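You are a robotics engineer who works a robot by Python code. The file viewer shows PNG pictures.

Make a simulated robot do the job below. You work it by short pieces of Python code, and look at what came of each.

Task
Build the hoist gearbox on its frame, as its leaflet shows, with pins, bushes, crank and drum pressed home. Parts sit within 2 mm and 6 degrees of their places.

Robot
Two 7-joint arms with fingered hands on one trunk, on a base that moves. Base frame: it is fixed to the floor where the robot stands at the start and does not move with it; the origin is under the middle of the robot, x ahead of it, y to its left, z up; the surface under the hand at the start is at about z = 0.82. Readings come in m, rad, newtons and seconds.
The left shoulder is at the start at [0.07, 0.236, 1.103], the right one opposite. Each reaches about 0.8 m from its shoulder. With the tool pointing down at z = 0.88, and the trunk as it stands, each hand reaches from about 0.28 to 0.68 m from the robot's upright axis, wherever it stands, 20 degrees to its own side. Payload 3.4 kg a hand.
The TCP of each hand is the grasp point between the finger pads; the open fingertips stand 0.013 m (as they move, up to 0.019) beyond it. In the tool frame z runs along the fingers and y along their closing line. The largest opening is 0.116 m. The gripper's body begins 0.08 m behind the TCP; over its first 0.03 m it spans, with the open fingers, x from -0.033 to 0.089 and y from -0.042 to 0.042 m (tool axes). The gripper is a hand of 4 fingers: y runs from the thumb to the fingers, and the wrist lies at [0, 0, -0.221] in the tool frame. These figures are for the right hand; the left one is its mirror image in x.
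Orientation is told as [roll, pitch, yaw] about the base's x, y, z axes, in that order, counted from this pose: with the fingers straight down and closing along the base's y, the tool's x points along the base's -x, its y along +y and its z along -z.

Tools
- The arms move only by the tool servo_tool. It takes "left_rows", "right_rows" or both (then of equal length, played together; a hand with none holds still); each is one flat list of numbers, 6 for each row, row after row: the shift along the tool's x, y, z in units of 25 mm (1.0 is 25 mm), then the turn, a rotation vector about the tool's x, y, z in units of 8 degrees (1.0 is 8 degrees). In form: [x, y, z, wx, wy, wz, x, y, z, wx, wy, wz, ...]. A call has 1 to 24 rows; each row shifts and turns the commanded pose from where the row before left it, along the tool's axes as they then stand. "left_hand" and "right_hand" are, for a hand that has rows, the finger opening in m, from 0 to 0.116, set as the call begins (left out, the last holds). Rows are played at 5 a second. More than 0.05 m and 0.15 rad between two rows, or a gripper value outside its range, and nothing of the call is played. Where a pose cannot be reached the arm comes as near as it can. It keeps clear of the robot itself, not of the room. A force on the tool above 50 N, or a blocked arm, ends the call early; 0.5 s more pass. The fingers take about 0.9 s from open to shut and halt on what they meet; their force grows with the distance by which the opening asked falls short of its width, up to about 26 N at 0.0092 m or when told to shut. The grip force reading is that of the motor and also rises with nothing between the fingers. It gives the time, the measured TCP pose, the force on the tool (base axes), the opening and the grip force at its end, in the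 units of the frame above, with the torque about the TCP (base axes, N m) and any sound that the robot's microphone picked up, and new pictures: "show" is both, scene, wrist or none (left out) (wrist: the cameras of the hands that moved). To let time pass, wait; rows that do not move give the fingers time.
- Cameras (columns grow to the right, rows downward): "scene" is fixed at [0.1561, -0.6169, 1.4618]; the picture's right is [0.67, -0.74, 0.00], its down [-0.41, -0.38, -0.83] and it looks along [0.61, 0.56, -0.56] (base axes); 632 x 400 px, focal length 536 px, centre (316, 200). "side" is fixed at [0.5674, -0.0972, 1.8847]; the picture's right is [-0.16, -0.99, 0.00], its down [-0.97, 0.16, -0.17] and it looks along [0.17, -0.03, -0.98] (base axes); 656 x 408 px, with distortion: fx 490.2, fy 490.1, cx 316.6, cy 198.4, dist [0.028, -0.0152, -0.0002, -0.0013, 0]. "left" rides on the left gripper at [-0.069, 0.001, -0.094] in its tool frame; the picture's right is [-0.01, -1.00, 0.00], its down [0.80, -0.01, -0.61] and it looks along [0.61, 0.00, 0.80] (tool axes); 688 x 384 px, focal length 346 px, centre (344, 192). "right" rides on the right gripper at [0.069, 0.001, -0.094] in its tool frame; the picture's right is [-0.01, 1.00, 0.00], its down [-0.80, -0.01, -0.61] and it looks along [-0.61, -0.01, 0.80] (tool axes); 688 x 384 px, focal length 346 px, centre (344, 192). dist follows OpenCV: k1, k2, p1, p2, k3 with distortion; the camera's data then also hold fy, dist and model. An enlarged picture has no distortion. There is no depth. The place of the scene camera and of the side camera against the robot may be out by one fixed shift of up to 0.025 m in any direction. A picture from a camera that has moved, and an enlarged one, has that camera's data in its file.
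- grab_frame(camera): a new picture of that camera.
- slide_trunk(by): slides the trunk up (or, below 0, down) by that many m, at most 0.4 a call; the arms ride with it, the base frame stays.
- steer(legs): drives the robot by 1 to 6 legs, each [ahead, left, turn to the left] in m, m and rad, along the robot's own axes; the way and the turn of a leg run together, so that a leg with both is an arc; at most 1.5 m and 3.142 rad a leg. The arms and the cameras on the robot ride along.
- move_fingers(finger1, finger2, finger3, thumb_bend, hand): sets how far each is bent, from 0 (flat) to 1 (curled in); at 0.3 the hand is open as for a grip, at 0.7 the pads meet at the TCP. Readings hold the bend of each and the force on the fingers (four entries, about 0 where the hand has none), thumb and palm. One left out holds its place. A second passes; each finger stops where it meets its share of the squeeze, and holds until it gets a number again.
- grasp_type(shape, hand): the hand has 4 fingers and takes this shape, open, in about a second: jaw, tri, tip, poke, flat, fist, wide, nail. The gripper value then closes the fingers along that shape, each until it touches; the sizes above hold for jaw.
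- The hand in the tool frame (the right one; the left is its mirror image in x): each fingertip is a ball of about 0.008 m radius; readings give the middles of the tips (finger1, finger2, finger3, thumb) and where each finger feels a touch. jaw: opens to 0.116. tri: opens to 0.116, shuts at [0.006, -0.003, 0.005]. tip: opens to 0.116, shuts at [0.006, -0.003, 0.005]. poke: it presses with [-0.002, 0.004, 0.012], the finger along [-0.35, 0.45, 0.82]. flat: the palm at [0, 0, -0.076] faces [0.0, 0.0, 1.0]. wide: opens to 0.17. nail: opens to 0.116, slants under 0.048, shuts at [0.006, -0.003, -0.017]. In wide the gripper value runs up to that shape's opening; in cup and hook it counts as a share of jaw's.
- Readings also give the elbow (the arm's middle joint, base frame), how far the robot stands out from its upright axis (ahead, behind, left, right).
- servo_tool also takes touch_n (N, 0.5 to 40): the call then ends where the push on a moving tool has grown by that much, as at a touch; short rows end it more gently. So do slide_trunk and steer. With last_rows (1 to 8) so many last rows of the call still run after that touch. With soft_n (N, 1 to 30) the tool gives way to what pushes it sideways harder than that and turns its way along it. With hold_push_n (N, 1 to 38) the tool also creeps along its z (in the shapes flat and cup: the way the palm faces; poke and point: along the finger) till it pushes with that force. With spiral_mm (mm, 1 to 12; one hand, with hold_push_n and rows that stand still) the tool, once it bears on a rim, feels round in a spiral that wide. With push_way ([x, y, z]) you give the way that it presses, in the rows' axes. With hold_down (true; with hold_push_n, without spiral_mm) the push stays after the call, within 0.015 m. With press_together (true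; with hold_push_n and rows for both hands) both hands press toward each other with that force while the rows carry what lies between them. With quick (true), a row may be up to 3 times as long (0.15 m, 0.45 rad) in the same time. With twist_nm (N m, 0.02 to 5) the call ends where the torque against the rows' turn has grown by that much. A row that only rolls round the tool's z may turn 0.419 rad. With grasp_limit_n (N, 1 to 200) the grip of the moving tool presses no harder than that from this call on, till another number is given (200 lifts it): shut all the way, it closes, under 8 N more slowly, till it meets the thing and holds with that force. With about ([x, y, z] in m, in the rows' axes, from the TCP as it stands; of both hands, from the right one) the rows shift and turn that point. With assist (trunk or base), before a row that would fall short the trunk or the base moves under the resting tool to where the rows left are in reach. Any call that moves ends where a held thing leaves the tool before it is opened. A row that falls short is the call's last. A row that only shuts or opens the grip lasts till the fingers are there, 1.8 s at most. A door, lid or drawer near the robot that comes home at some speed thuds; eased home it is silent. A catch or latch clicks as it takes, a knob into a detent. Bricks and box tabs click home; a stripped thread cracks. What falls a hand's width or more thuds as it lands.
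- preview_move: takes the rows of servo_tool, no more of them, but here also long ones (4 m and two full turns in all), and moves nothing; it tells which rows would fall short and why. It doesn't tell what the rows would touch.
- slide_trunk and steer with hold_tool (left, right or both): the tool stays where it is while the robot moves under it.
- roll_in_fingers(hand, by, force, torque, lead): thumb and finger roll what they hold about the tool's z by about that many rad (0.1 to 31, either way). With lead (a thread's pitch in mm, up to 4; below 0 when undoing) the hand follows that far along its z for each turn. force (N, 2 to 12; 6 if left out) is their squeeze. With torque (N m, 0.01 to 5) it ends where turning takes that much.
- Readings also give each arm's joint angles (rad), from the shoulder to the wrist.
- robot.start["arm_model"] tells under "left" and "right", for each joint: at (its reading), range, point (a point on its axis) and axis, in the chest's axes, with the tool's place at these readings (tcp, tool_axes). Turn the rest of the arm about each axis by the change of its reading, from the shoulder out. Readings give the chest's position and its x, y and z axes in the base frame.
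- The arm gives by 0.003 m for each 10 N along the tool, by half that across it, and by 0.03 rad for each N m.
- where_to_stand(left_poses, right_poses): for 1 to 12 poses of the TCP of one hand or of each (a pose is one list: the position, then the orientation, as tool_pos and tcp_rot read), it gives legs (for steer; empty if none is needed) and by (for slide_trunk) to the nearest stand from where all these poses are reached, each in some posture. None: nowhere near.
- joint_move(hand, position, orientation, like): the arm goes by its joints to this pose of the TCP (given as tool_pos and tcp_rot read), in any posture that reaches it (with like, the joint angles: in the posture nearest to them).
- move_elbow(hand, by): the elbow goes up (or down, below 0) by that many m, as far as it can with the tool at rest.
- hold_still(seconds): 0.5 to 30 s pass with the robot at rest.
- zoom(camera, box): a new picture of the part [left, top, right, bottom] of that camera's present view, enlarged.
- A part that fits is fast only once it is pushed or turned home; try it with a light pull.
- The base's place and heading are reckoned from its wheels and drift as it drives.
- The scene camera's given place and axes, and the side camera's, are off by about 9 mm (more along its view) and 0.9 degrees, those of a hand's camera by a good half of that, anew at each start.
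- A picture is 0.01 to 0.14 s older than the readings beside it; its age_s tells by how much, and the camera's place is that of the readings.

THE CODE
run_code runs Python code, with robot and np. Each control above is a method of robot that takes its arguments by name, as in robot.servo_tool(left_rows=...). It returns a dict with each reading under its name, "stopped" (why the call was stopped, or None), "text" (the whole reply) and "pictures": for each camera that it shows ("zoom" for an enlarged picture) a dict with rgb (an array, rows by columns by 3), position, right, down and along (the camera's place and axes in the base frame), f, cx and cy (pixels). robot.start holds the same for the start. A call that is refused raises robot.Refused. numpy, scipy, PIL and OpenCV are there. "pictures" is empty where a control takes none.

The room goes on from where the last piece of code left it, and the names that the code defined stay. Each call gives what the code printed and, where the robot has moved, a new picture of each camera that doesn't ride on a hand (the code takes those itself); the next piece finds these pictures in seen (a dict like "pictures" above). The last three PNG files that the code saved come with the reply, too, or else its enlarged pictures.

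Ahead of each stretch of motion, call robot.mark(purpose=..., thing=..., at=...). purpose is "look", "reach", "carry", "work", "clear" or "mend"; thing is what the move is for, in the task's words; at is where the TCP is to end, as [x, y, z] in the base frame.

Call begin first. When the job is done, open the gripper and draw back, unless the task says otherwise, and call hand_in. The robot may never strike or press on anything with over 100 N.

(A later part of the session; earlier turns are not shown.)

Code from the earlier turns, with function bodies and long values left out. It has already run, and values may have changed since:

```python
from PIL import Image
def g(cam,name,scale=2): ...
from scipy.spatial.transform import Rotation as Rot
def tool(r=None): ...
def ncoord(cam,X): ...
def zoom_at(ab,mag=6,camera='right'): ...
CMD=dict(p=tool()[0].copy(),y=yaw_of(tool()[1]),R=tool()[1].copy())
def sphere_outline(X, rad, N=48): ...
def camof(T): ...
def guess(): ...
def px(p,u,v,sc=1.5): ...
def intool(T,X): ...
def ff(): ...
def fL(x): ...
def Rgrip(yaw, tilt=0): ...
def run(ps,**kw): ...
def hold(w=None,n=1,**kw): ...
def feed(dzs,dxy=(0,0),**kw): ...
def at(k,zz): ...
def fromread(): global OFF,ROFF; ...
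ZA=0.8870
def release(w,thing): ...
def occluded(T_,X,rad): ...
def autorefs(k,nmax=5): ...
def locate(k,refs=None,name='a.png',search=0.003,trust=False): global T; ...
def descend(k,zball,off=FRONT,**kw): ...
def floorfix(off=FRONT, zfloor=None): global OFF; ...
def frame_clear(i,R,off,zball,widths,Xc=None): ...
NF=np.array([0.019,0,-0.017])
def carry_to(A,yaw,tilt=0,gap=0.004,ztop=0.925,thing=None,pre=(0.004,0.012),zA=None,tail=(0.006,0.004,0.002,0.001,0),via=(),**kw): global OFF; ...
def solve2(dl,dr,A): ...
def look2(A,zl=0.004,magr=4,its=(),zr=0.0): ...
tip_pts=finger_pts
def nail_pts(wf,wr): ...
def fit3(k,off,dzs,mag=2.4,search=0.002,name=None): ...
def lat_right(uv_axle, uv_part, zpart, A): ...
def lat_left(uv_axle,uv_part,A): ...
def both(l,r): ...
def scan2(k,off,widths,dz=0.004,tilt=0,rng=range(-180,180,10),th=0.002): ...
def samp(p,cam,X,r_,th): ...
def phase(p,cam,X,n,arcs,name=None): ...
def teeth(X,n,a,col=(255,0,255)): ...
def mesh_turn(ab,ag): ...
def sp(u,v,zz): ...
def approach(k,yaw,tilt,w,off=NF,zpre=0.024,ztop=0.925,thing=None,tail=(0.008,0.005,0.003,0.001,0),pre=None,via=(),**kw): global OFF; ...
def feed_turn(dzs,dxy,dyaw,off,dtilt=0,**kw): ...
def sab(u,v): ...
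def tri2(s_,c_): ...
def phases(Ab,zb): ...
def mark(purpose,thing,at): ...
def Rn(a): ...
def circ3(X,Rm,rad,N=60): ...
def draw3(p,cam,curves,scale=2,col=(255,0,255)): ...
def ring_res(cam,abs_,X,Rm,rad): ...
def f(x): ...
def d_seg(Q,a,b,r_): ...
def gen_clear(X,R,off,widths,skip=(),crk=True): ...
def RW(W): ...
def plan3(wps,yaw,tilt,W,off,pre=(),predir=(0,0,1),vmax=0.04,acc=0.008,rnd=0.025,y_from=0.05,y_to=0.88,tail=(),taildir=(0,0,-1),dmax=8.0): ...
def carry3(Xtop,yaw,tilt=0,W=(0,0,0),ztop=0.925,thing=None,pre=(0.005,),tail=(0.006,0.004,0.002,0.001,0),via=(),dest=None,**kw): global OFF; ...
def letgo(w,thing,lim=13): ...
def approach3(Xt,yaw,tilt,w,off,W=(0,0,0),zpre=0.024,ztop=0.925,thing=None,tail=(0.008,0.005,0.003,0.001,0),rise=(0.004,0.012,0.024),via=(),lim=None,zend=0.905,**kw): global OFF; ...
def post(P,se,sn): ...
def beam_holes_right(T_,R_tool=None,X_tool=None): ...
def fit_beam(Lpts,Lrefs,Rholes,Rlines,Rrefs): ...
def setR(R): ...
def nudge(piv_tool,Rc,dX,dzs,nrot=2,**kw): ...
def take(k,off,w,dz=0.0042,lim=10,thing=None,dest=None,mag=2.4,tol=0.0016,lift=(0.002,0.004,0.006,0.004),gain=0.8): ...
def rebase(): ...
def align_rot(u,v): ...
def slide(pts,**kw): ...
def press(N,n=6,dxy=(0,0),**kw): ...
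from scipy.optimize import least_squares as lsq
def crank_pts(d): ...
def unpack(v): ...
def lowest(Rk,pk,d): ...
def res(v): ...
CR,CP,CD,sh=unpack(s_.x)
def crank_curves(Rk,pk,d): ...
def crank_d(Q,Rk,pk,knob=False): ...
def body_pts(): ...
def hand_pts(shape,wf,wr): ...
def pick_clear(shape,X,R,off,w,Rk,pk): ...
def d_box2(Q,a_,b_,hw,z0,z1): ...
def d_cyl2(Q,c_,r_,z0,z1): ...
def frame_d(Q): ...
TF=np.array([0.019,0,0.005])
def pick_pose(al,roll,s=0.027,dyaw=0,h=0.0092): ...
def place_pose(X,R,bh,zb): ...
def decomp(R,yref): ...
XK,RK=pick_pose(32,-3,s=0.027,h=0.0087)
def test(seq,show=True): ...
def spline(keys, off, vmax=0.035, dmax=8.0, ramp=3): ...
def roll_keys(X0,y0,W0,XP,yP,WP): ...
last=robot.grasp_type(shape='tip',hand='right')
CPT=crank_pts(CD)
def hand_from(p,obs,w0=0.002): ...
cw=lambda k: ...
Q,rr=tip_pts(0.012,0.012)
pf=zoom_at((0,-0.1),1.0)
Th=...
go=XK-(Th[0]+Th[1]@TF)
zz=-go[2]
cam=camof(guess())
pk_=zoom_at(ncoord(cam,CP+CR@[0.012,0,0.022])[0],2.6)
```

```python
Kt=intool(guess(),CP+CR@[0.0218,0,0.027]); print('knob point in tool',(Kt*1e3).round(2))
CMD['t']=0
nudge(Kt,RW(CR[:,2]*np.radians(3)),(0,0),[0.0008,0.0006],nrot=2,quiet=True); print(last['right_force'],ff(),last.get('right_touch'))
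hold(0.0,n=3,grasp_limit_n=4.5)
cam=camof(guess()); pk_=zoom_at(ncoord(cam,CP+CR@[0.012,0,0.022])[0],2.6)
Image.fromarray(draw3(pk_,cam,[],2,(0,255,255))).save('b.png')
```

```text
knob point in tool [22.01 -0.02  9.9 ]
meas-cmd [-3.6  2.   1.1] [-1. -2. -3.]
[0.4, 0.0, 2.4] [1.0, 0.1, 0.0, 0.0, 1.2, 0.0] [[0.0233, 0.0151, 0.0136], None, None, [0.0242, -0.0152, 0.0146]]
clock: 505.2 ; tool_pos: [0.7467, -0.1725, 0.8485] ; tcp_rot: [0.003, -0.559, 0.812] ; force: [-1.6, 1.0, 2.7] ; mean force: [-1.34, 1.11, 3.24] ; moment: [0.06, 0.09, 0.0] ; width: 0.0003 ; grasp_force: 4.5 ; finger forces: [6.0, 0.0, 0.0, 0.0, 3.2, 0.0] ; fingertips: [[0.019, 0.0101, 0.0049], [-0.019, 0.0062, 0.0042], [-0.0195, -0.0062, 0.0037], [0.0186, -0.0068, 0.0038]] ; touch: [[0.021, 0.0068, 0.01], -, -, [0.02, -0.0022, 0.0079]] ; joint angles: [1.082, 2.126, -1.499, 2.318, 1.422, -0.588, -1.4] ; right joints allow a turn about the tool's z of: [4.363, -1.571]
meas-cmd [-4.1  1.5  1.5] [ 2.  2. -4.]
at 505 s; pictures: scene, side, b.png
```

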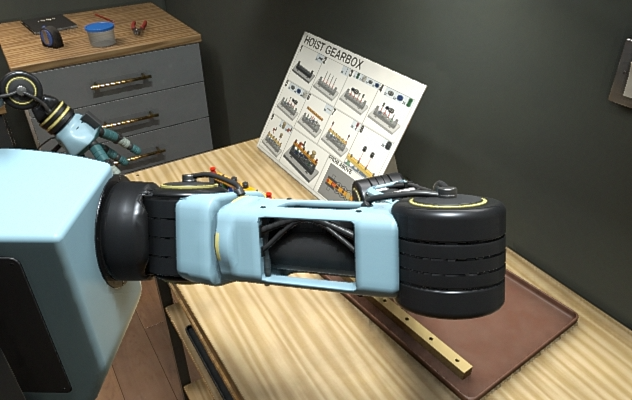

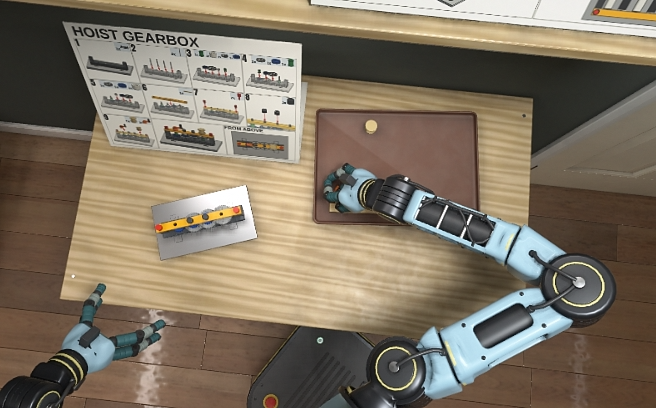

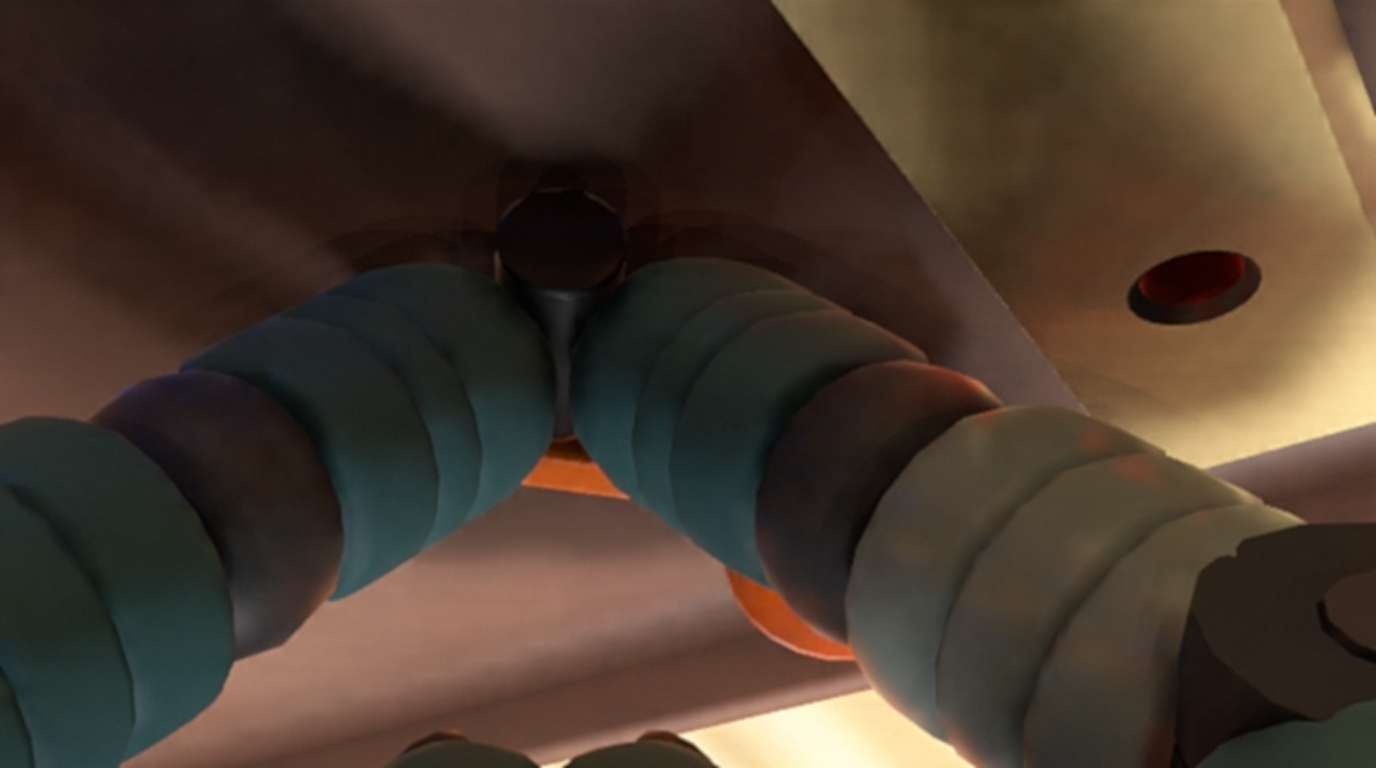

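```python
feed([-0.002,-0.003,-0.004,-0.003,0])
cam=camof(guess()); pk_=zoom_at(ncoord(cam,guess()[0]+guess()[1]@np.array([0.019,0.008,0.01]))[0],2.6)
Image.fromarray(draw3(pk_,cam,[],2,(0,255,255))).save('b.png'); g('right','a.png',2)
```

```text
clock: 506.8 ; tool_pos: [0.747, -0.1739, 0.8602] ; tcp_rot: [0.0, -0.559, 0.812] ; force: [-0.7, -0.4, -0.5] ; moment: [0.01, -0.03, 0.0] ; width: 0.0 ; grasp_force: 4.8 ; finger forces: [0.0, 0.0, 0.0, 0.0, 0.1, 0.0] ; fingertips: [[0.019, 0.0056, 0.004], [-0.019, 0.0062, 0.0042], [-0.0193, -0.0063, 0.0046], [0.0188, -0.0048, 0.0037]] ; joint angles: [1.089, 2.149, -1.47, 2.33, 1.463, -0.614, -1.422] ; right joints allow a turn about the tool's z of: [4.363, -1.571]
meas-cmd [-3.8  0.1  1.2] [ 0. -0. -5.]
at 507 s; pictures: scene, side, b.png, a.png
```

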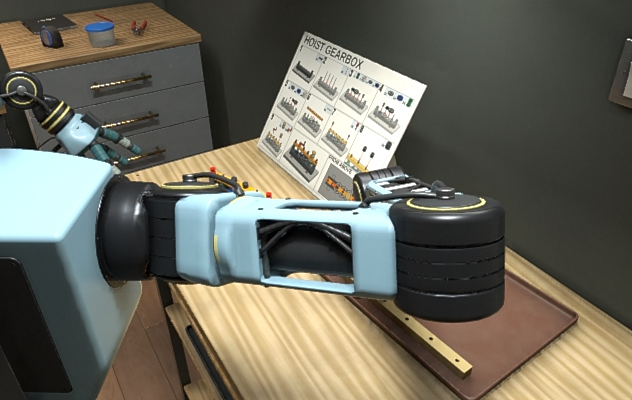

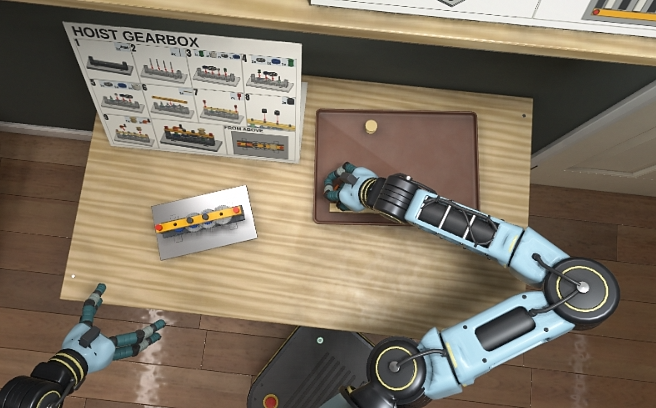

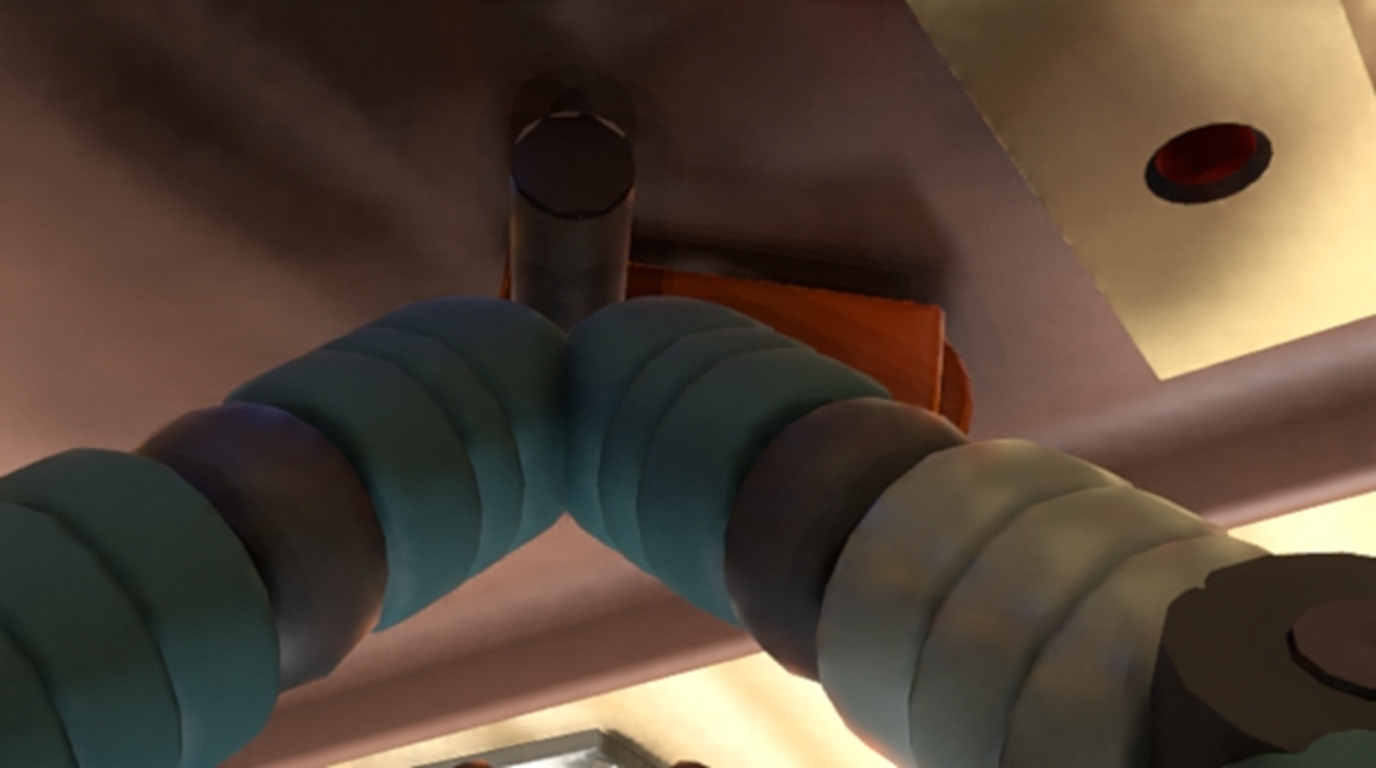

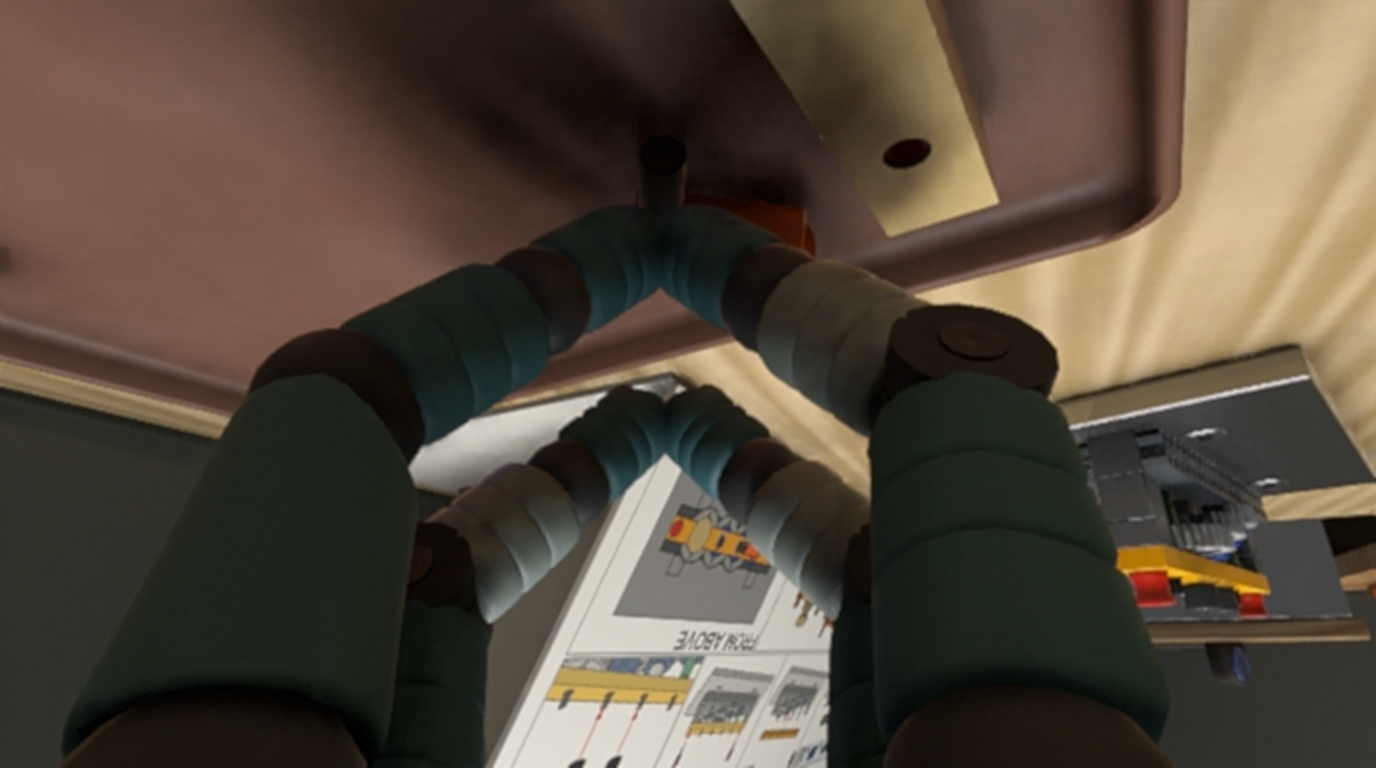

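```python
Th=hand_from(pk_,[(np.array([0.7137,-0.1514,0.839]),(1160,380)),(at('pin1',0.839),(1208,163))],w0=0.001)
def refit(p,cam,obs):
    def pose(v): 
        c=CP+CR@[0.011,0,0.015]; Rz_=RW([0,0,v[2]*0.01]); return Rz_@CR, c+Rz_@(CP-c)+[v[0]*1e-3,v[1]*1e-3,0]
    s=lsq(lambda v:np.r_[np.concatenate([(ncoord(cam,pose(v)[1]+pose(v)[0]@np.array(CPT[k]))[0]-px(p,*uv,2))/0.0015 for k,uv in obs.items()]),v/10],np.zeros(3)); print('refit',s.x.round(2),s.fun.round(1)); return pose(s.x)
CR2,CP2=refit(pk_,camof(Th),{'kt':(573,165),'rl1':(941,308)})
def pickH(CR,CP,roll=4,tilt=2,dz=0.0045):
    yw=np.degrees(np.arctan2(CR[1,0],CR[0,0])); bh_=np.array([np.cos(np.radians(yw)),np.sin(np.radians(yw)),0])
    R=RW(bh_*np.radians(roll))@Rgrip(yw,tilt)
    if (R[:,1]*np.sign(R[:,1]@CR[:,2]))[2]>0: R=RW(-bh_*np.radians(roll))@Rgrip(yw,tilt)
    K_=CP+CR@[0.0218,0,0.0216]; return K_-R[:,2]*(0.0043+dz),R
XH,RH_=pickH(CR2,CP2); print(XH,RH_.round(2),pick_clear('nail',XH,RH_,NF,0.019,CR2,CP2))
yH,WH=decomp(RH_,-43); print(yH,np.degrees(WH))
# crank in the tool once gripped
def placeH(bh,zb,Rct,pct):
    Rk=RW([0,0,np.radians(bh)]); R=Rk@Rct.T; return at('A1',zb)-R@pct, R
Rct=RH_.T@CR2; pct=RH_.T@(CP2-(XH+[0,0,0.0017]-RH_@NF))
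for bh in (105,115,125,135):
    p_,R=placeH(bh,0.8835,Rct,pct); out={}
    for wf,wr in ((0.011,0.0),(0.02,0.02)):
        Q,rr=hand_pts('nail',wf,wr); Q=p_+Q@R.T
        for k,v in frame_d(Q).items(): out[k]=min(out.get(k,1),(v-rr).min())
    print(bh,{k:round(float(v)*1e3,1) for k,v in out.items() if v<0.02},decomp(R,110)[0],np.degrees(decomp(R,110)[1]).round(1),(p_-R[:,2]*0.221).round(3))
```

```text
res [ 0.1  0.9 -0.2 -0.8 -0.  -0.7 -0.   0.2 -0.2  0.1] shift [-0.01 -0.72 -0.    0.57 -0.5   0.35]
refit [ 1.55  0.69 -5.88] [ 0.8  0.8 -0.9 -1.3  0.2  0.1 -0.6]
[ 0.74208781 -0.17880211  0.83710929] [[-0.68  0.72  0.07]
 [ 0.73  0.69  0.02]
 [-0.03  0.07 -1.  ]] {'floor': 4.1, 'rack': 4.2, 'rim': 16.5, 'hub': 5.6, 'arm': 0.0}
-46.66929151413359 [ 1.29294454 -4.28039639  0.        ]
105 {'beam': 2.0, 'post': 7.8, 'base': 14.6, 'pin': 5.5, 'gears': 13.4, 'table': 10.9} 114.33066460100771 [ 35.6 -77.9   0. ] [0.512 0.119 0.921]
115 {'beam': 4.1, 'post': 10.8, 'base': 15.0, 'pin': 9.9, 'gears': 13.4, 'table': 10.9} 124.3306646010077 [ 48.5 -70.5   0. ] [0.523 0.083 0.921]
125 {'beam': 6.0, 'post': 13.1, 'base': 14.0, 'pin': 14.4, 'gears': 13.4, 'table': 10.9} 134.3306646010077 [ 60.1 -61.    0. ] [0.541 0.051 0.921]
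135 {'beam': 7.3, 'post': 15.5, 'base': 11.7, 'pin': 18.1, 'bush': 16.6, 'gears': 10.0, 'table': 10.9} 144.3306646010077 [ 69.7 -49.7   0. ] [0.565 0.021 0.921]
at 507 s; pictures: none, as the robot has not moved
```

```python
def flip_keys(X0,y0,W0,XP,yP,WP):
    yy=lambda k:y0+(yP-y0)*k
    return [(X0,y0,W0),(X0+[0,0,0.03],yy(0.05),W0),(np.array([0.745,-0.15,0.92]),yy(0.3),W0*0.5+WP*0.08),(np.array([0.735,-0.05,0.96]),yy(0.6),WP*0.2),
            (np.array([0.72,0.08,0.98]),yy(0.88),WP*0.42),(np.array([XP[0]-0.005,XP[1]-0.02,0.972]),yy(1),WP*0.8),(XP+[0,0,0.03],yP,WP),(XP,yP,WP)]
for bh,yref in ((115,124),(115,-236)):
    p_,RP=placeH(bh,ZA+0.005,Rct,pct); XP=p_+RP@NF; yP,WP=decomp(RP,yref)
    ps=spline(flip_keys(XH+[0,0,0.015],yH,WH,XP,yP,WP),NF); print(len(ps))
    seq=[(CMD['p']+[0,0,0.04],CMD['R']),(XH+[0,0,0.05]-RH_@NF,RH_),(XH-RH_@NF,RH_)]+[(p_,R) for p_,R,_,_ in ps[1::2]]+[ps[-1][:2]]
    test(seq[:24],yref>0)
```

```text
30
every row is in reach
[ 1.31  2.17 -1.47  2.32  1.56 -0.83 -1.51] 0.0000 [ 0.455 -0.468  1.141] [ 0.671 -0.259  1.086]
[ 0.59  1.91 -0.8   2.06  1.69 -1.21  0.21] 0.0000 [ 0.548 -0.419  1.175] [ 0.74  -0.197  1.091]
[ 0.52  1.84 -0.88  2.04  1.58 -1.11  0.25] 0.0000 [ 0.561 -0.414  1.159] [ 0.74  -0.197  1.041]
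[ 0.56  1.89 -0.79  2.05  1.67 -1.2   0.08] 0.0000 [ 0.552 -0.417  1.173] [ 0.742 -0.195  1.085]
[ 0.52  1.9  -0.69  2.05  1.71 -1.23 -0.19] 0.0000 [ 0.553 -0.415  1.178] [ 0.743 -0.188  1.105]
[ 0.47  1.89 -0.6   2.06  1.71 -1.23 -0.43] 0.0000 [ 0.557 -0.411  1.179] [ 0.74  -0.176  1.116]
[ 0.38  1.88 -0.47  2.07  1.71 -1.23 -0.65] 0.0000 [ 0.563 -0.406  1.181] [ 0.734 -0.16   1.128]
[ 0.2   1.88 -0.24  2.09  1.71 -1.23 -0.84] 0.0000 [ 0.573 -0.395  1.185] [ 0.725 -0.134  1.141]
[-0.07  1.89  0.08  2.1   1.69 -1.23 -1.  ] 0.0000 [ 0.588 -0.377  1.19 ] [ 0.712 -0.101  1.152]
[-0.3   1.96  0.34  2.11  1.68 -1.18 -1.15] 0.0000 [ 0.6   -0.355  1.204] [ 0.695 -0.068  1.16 ]
[-0.44  2.05  0.5   2.12  1.64 -1.12 -1.28] 0.0000 [ 0.609 -0.33   1.219] [ 0.676 -0.037  1.164]
[-0.56  2.14  0.63  2.13  1.55 -1.07 -1.38] 0.0000 [ 0.618 -0.302  1.23 ] [ 0.652 -0.006  1.163]
[-0.68  2.24  0.74  2.15  1.38 -1.03 -1.41] 0.0000 [ 0.626 -0.27   1.236] [0.624 0.023 1.154]
[-0.8   2.34  0.83  2.2   1.07 -1.06 -1.31] 0.0000 [ 0.634 -0.236  1.234] [0.586 0.045 1.128]
[-0.95  2.45  0.88  2.23  0.7  -1.2  -1.17] 0.0000 [ 0.643 -0.196  1.221] [0.549 0.061 1.086]
[-1.15  2.57  0.89  2.19  0.31 -1.43 -1.03] 0.0000 [ 0.651 -0.154  1.187] [0.526 0.074 1.028]
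[-1.15  2.57  0.72  2.19  0.02 -1.45 -0.87] 0.0401 [ 0.653 -0.156  1.183] [0.523 0.083 0.956]
[-1.15  2.57  0.66  2.18 -0.02 -1.42 -0.83] 0.0541 [ 0.654 -0.157  1.182] [0.523 0.083 0.93 ]
[-1.15  2.57  0.66  2.18 -0.02 -1.42 -0.83] 0.0541 [ 0.654 -0.157  1.182] [0.523 0.083 0.93 ]
33
right hand would fall short: row 13, 14, 15, 16, 17, 18, 19, 20 (row 13: joint 6, 7 at its end (1 is at the shoulder); short by 0.022 m and 0.14 rad; another posture of the arm reaches the last pose; with assist the robot looks for a place from which the rows are in reach)
at 507 s; pictures: scene, side
```

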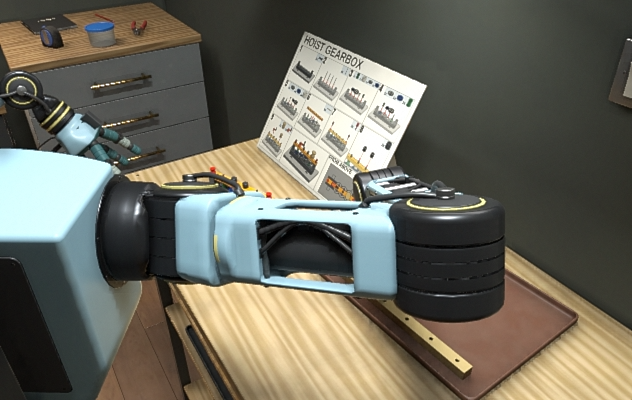

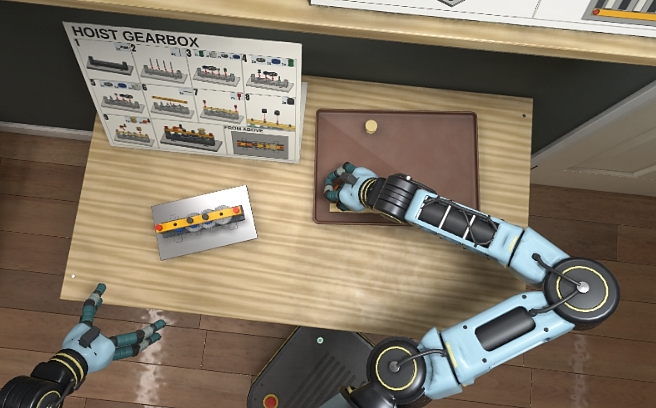

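```python
mark('reach','crank',XH-RH_@NF)
feed([-0.006,-0.012,-0.012],quiet=True)
last=robot.grasp_type(shape='nail',hand='right')
rebase(); OFFT=np.array([-0.0034,-0.0005,-0.0034]); OFF=OFFT.copy()
y0,W0=decomp(CMD['R'],47); X0=CMD['p']+CMD['R']@NF; Xa=XH-OFFT
ps=spline([(X0,y0,W0),(Xa+[0,0,0.05],(y0+yH)/2,(W0+WH)/2),(Xa+[0,0,0.035],yH,WH),(Xa+[0,0,0.016],yH,WH)],NF); ps.append(ps[-1]); print(len(ps))
run(ps,hand=0.019,grasp_limit_n=13); CMD['W']=WH.copy(); fromread(); CR,CP=CR2,CP2
cam=camof(guess()); pk_=zoom_at(ncoord(cam,CP+CR@[0.012,0,0.018])[0],2.6)
Image.fromarray(draw3(pk_,cam,crank_curves(CR,CP,CD),2,(0,255,255))).save('b.png'); g('right','a.png',2); print(last['right_elbow'])
```

```text
meas-cmd [-2.4  0.3  0.4] [-0.  0. -6.]
meas-cmd [-3.1  0.7 -3.4]
17
clock: 512.7 ; tool_pos: [0.7565, -0.1913, 0.8377] ; tcp_rot: [0.071, -0.033, -0.82] ; force: [0.8, 0.2, 0.2] ; moment: [0.02, -0.01, -0.04] ; width: 0.0193 ; grasp_force: 0.0 ; finger forces: [0.1, 0.0, 0.0, 0.1, 0.0, 0.0] ; fingertips: [[0.0191, 0.0178, -0.0171], [-0.019, 0.018, -0.0164], [-0.0192, -0.0181, -0.0165], [0.0187, -0.0176, -0.0166]] ; joint angles: [0.951, 1.801, -1.187, 2.058, 1.534, -1.25, 0.251] ; right joints allow a turn about the tool's z of: [2.618, -3.142]
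meas-cmd [-3.3  0.4 -2.5] [ 2.  0. -4.]
[0.5572, -0.4274, 1.1365]
at 513 s; pictures: scene, side, b.png, a.png
```

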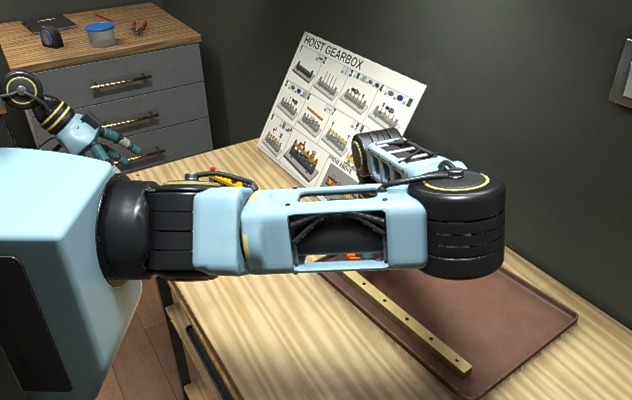

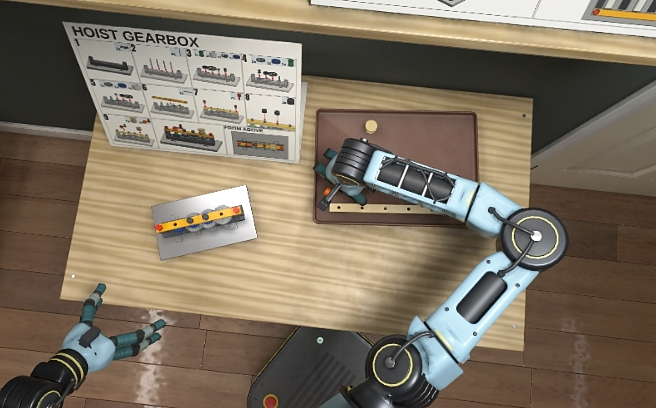

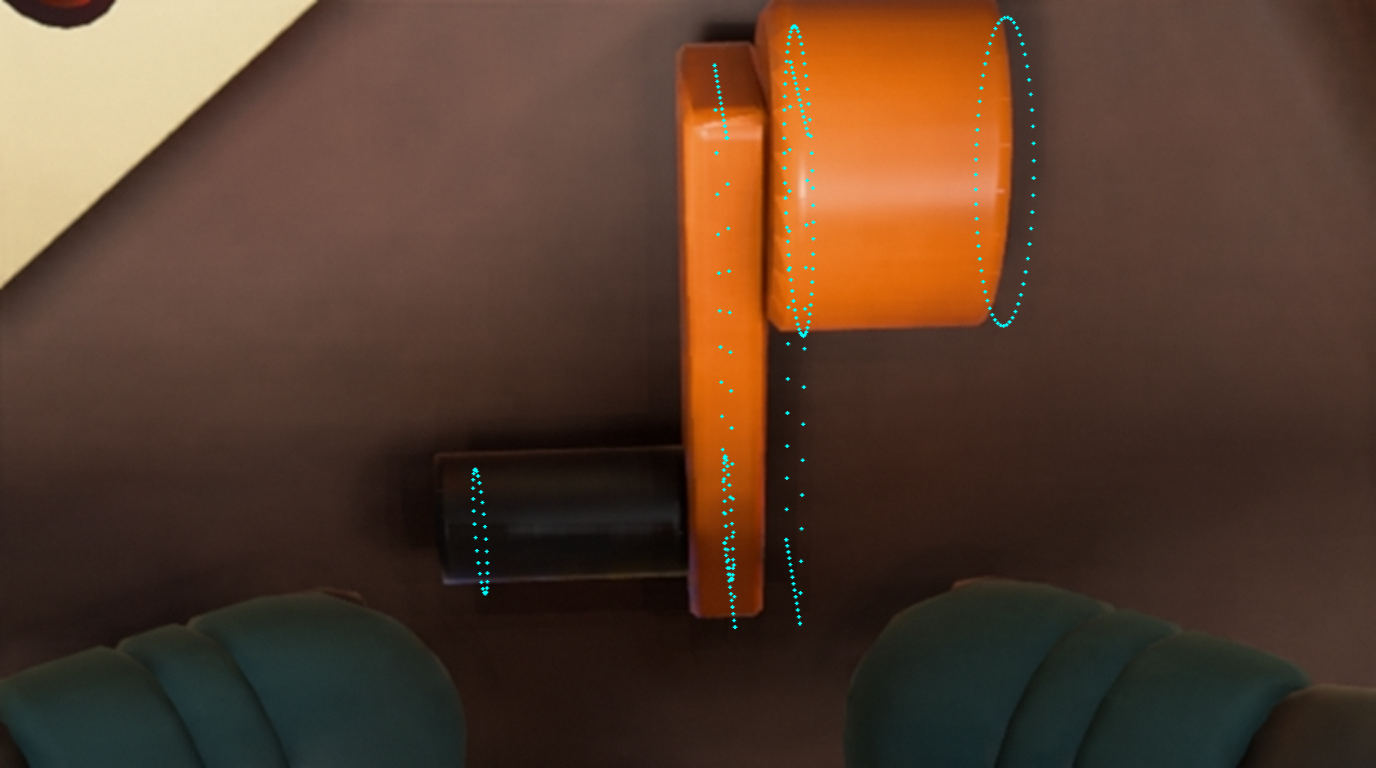

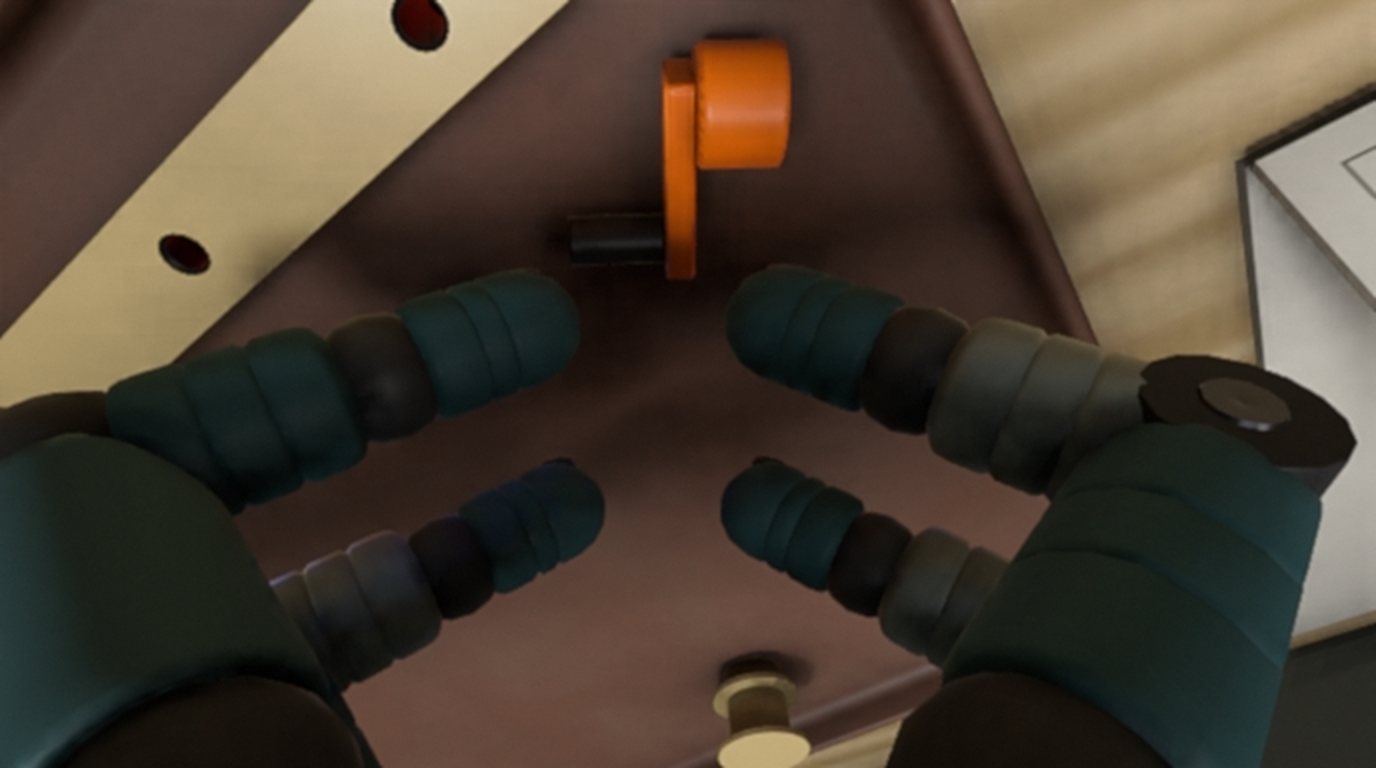

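```python
cam=camof(guess())
CR2,CP2=refit(pk_,cam,{'ru1':(690,114),'ru0':(764,111),'rl1':(677,46),'fu1':(692,617),'fu0':(764,615),'kt':(441,518)})
Image.fromarray(draw3(pk_,cam,crank_curves(CR2,CP2,CD),2,(0,255,255))).save('b.png')
XH,RH_=pickH(CR2,CP2); T_=guess(); print('go',((XH-(T_[0]+T_[1]@NF))*1e3).round(2),np.degrees(Rot.from_matrix(RH_@T_[1].T).as_rotvec()).round(2),pick_clear('nail',XH,RH_,NF,0.019,CR2,CP2))
```

```text
refit [-2.36 -0.76 -1.22] [-1.5  1.2  1.4  1.4 -0.2 -0.2  1.5 -1.1 -0.8 -1.4 -0.3 -1.  -0.2 -0.1 -0.1]
go [ -2.93  -1.78 -16.62] [-0.12 -0.02 -0.45] {'floor': 4.1, 'rack': 2.8, 'rim': 17.4, 'hub': 5.6, 'arm': 0.0}
at 513 s; pictures: b.png
```

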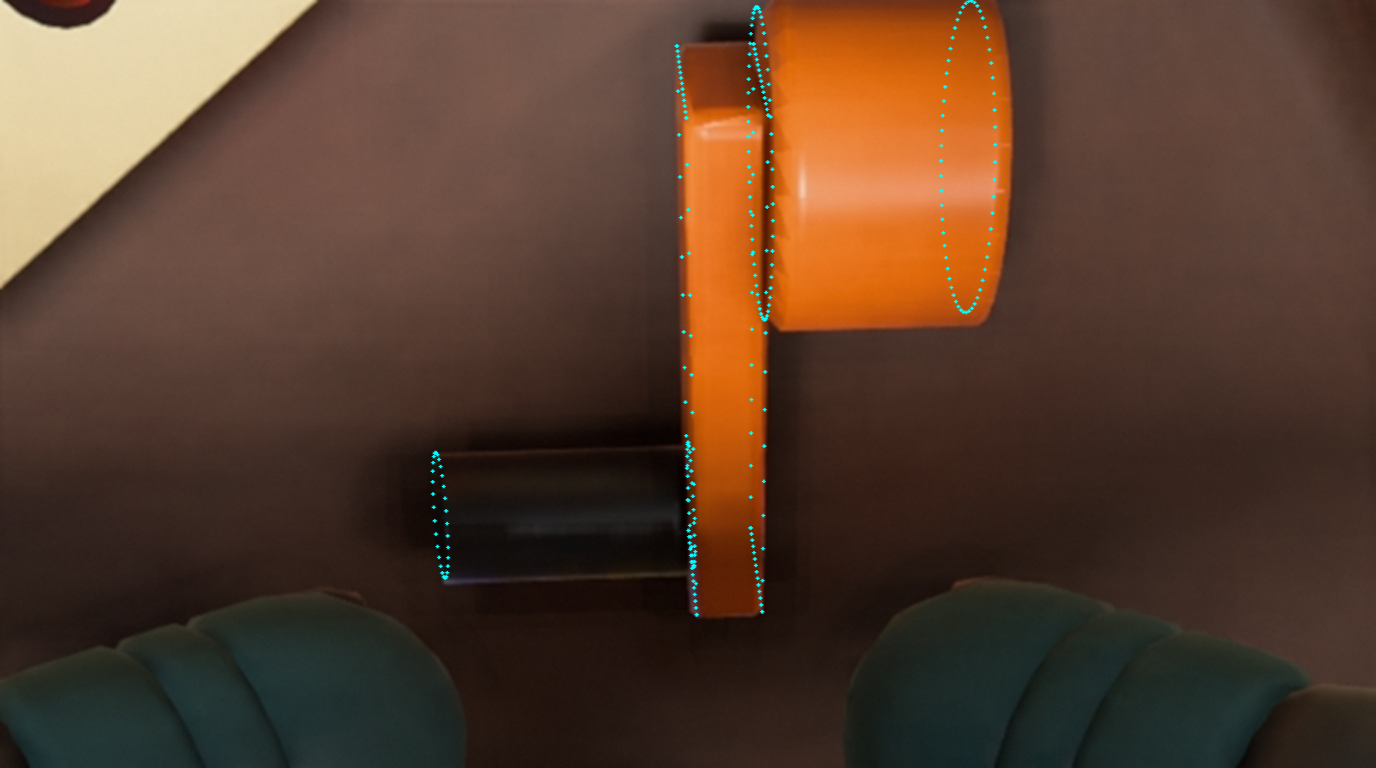

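```python
CR,CP=CR2,CP2; go=XH-(T_[0]+T_[1]@NF); zz=-go[2]-0.0005
slide([[go[0]*f,go[1]*f,zz*k] for f,k in [(0.6,0.2),(1,0.48),(1,0.72),(1,0.88),(1,0.97),(1,1),(1,1)]],touch_n=3.5)
if last['stopped']: OFF=tool()[0]-CMD['p']
cam=camof(guess()); pk_=zoom_at(ncoord(cam,CP+CR@[0.012,0,0.018])[0],2.2)
Image.fromarray(draw3(pk_,cam,crank_curves(CR,CP,CD),2,(0,255,255))).save('b.png')
```

```text
clock: 514.3 ; tool_pos: [0.7551, -0.1931, 0.8211] ; tcp_rot: [0.071, -0.033, -0.82] ; force: [-0.2, -0.7, -0.5] ; moment: [0.0, 0.02, 0.0] ; width: 0.0193 ; grasp_force: 0.0 ; finger forces: [0.0, 0.0, 0.0, 0.0, 0.0, 0.0] ; fingertips: [[0.0191, 0.0178, -0.0171], [-0.019, 0.018, -0.0164], [-0.0192, -0.0181, -0.0165], [0.0187, -0.0176, -0.0166]] ; joint angles: [0.925, 1.799, -1.218, 2.061, 1.506, -1.197, 0.262] ; right joints allow a turn about the tool's z of: [2.618, -3.142]
meas-cmd [-1.7  0.4 -3. ] [ 2.  0. -4.]
at 514 s; pictures: scene, side, b.png
```

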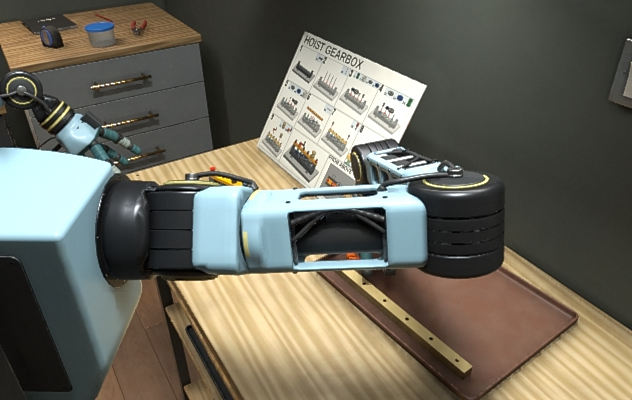

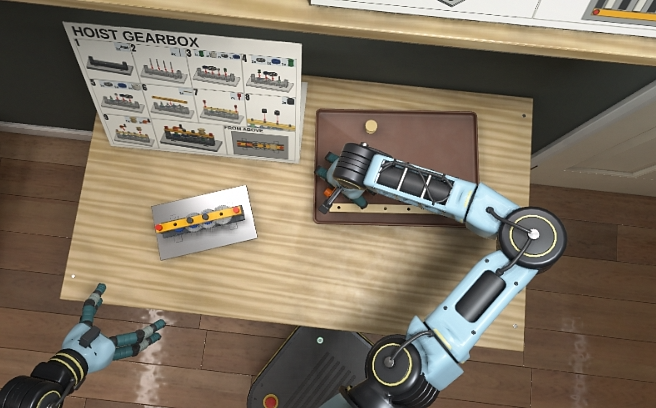

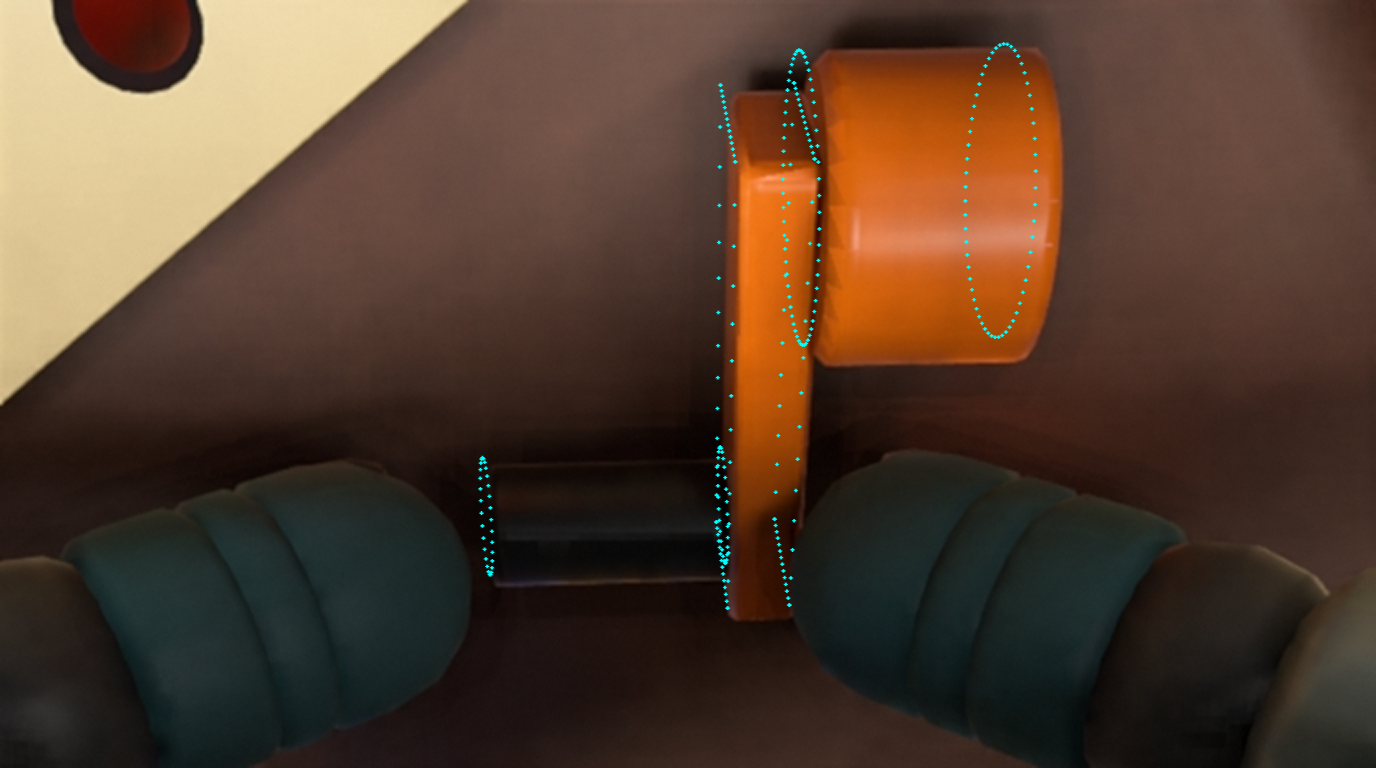

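```python
dd=(CMD['R']@np.array([-0.0005,0.0008,0]))[:2]
feed([0,0,0,0],dxy=dd,hand=0.0,grasp_limit_n=7)
cam=camof(guess()); Image.fromarray(zoom_at(ncoord(cam,CP+CR@[0.012,0,0.018])[0],2.2)['rgb']).resize((1376,768),Image.BICUBIC).save('a.png'); abH=ncoord(cam,CP+CR@[0.012,0,0.018])[0]
feed([-0.002,-0.003,-0.004,-0.004,0])
pH1=zoom_at(abH,2.2); Image.fromarray(pH1['rgb']).resize((1376,768),Image.BICUBIC).save('b.png')
```

```text
clock: 516.0 ; tool_pos: [0.7553, -0.1936, 0.8218] ; tcp_rot: [0.071, -0.033, -0.82] ; force: [0.3, -0.1, 2.5] ; mean force: [-0.25, 0.02, 1.28] ; moment: [0.0, 0.05, 0.02] ; width: 0.0086 ; grasp_force: 6.6 ; finger forces: [3.4, 0.0, 0.0, 0.1, 4.1, 0.0] ; fingertips: [[0.0192, 0.0127, -0.0172], [-0.0193, 0.0065, -0.0195], [-0.0194, -0.0054, -0.0185], [0.0178, -0.0139, -0.0183]] ; touch: [[0.0191, 0.0084, -0.0132], -, -, [0.0179, -0.0114, -0.0101]] ; joint angles: [0.927, 1.796, -1.215, 2.058, 1.508, -1.201, 0.262] ; right joints allow a turn about the tool's z of: [2.618, -3.142]
meas-cmd [-2.5 -0.3 -2.3] [ 2.  0. -4.]
clock: 517.2 ; tool_pos: [0.7547, -0.1928, 0.8343] ; tcp_rot: [0.071, -0.033, -0.82] ; force: [0.1, -0.2, -1.2] ; moment: [-0.01, -0.02, -0.01] ; width: 0.0074 ; grasp_force: 6.7 ; finger forces: [4.8, 0.0, 0.0, 0.0, 5.6, 0.0] ; fingertips: [[0.0192, 0.0127, -0.0172], [-0.019, 0.0067, -0.0182], [-0.0194, -0.0054, -0.0185], [0.0178, -0.0139, -0.0183]] ; touch: [[0.0194, 0.0086, -0.0154], -, -, [0.0189, -0.0117, -0.0092]] ; joint angles: [0.939, 1.81, -1.192, 2.068, 1.529, -1.232, 0.257] ; right joints allow a turn about the tool's z of: [2.618, -3.142]
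meas-cmd [-3.1  0.5 -2.8] [ 2.  0. -4.]
at 517 s; pictures: scene, side, a.png, b.png
```

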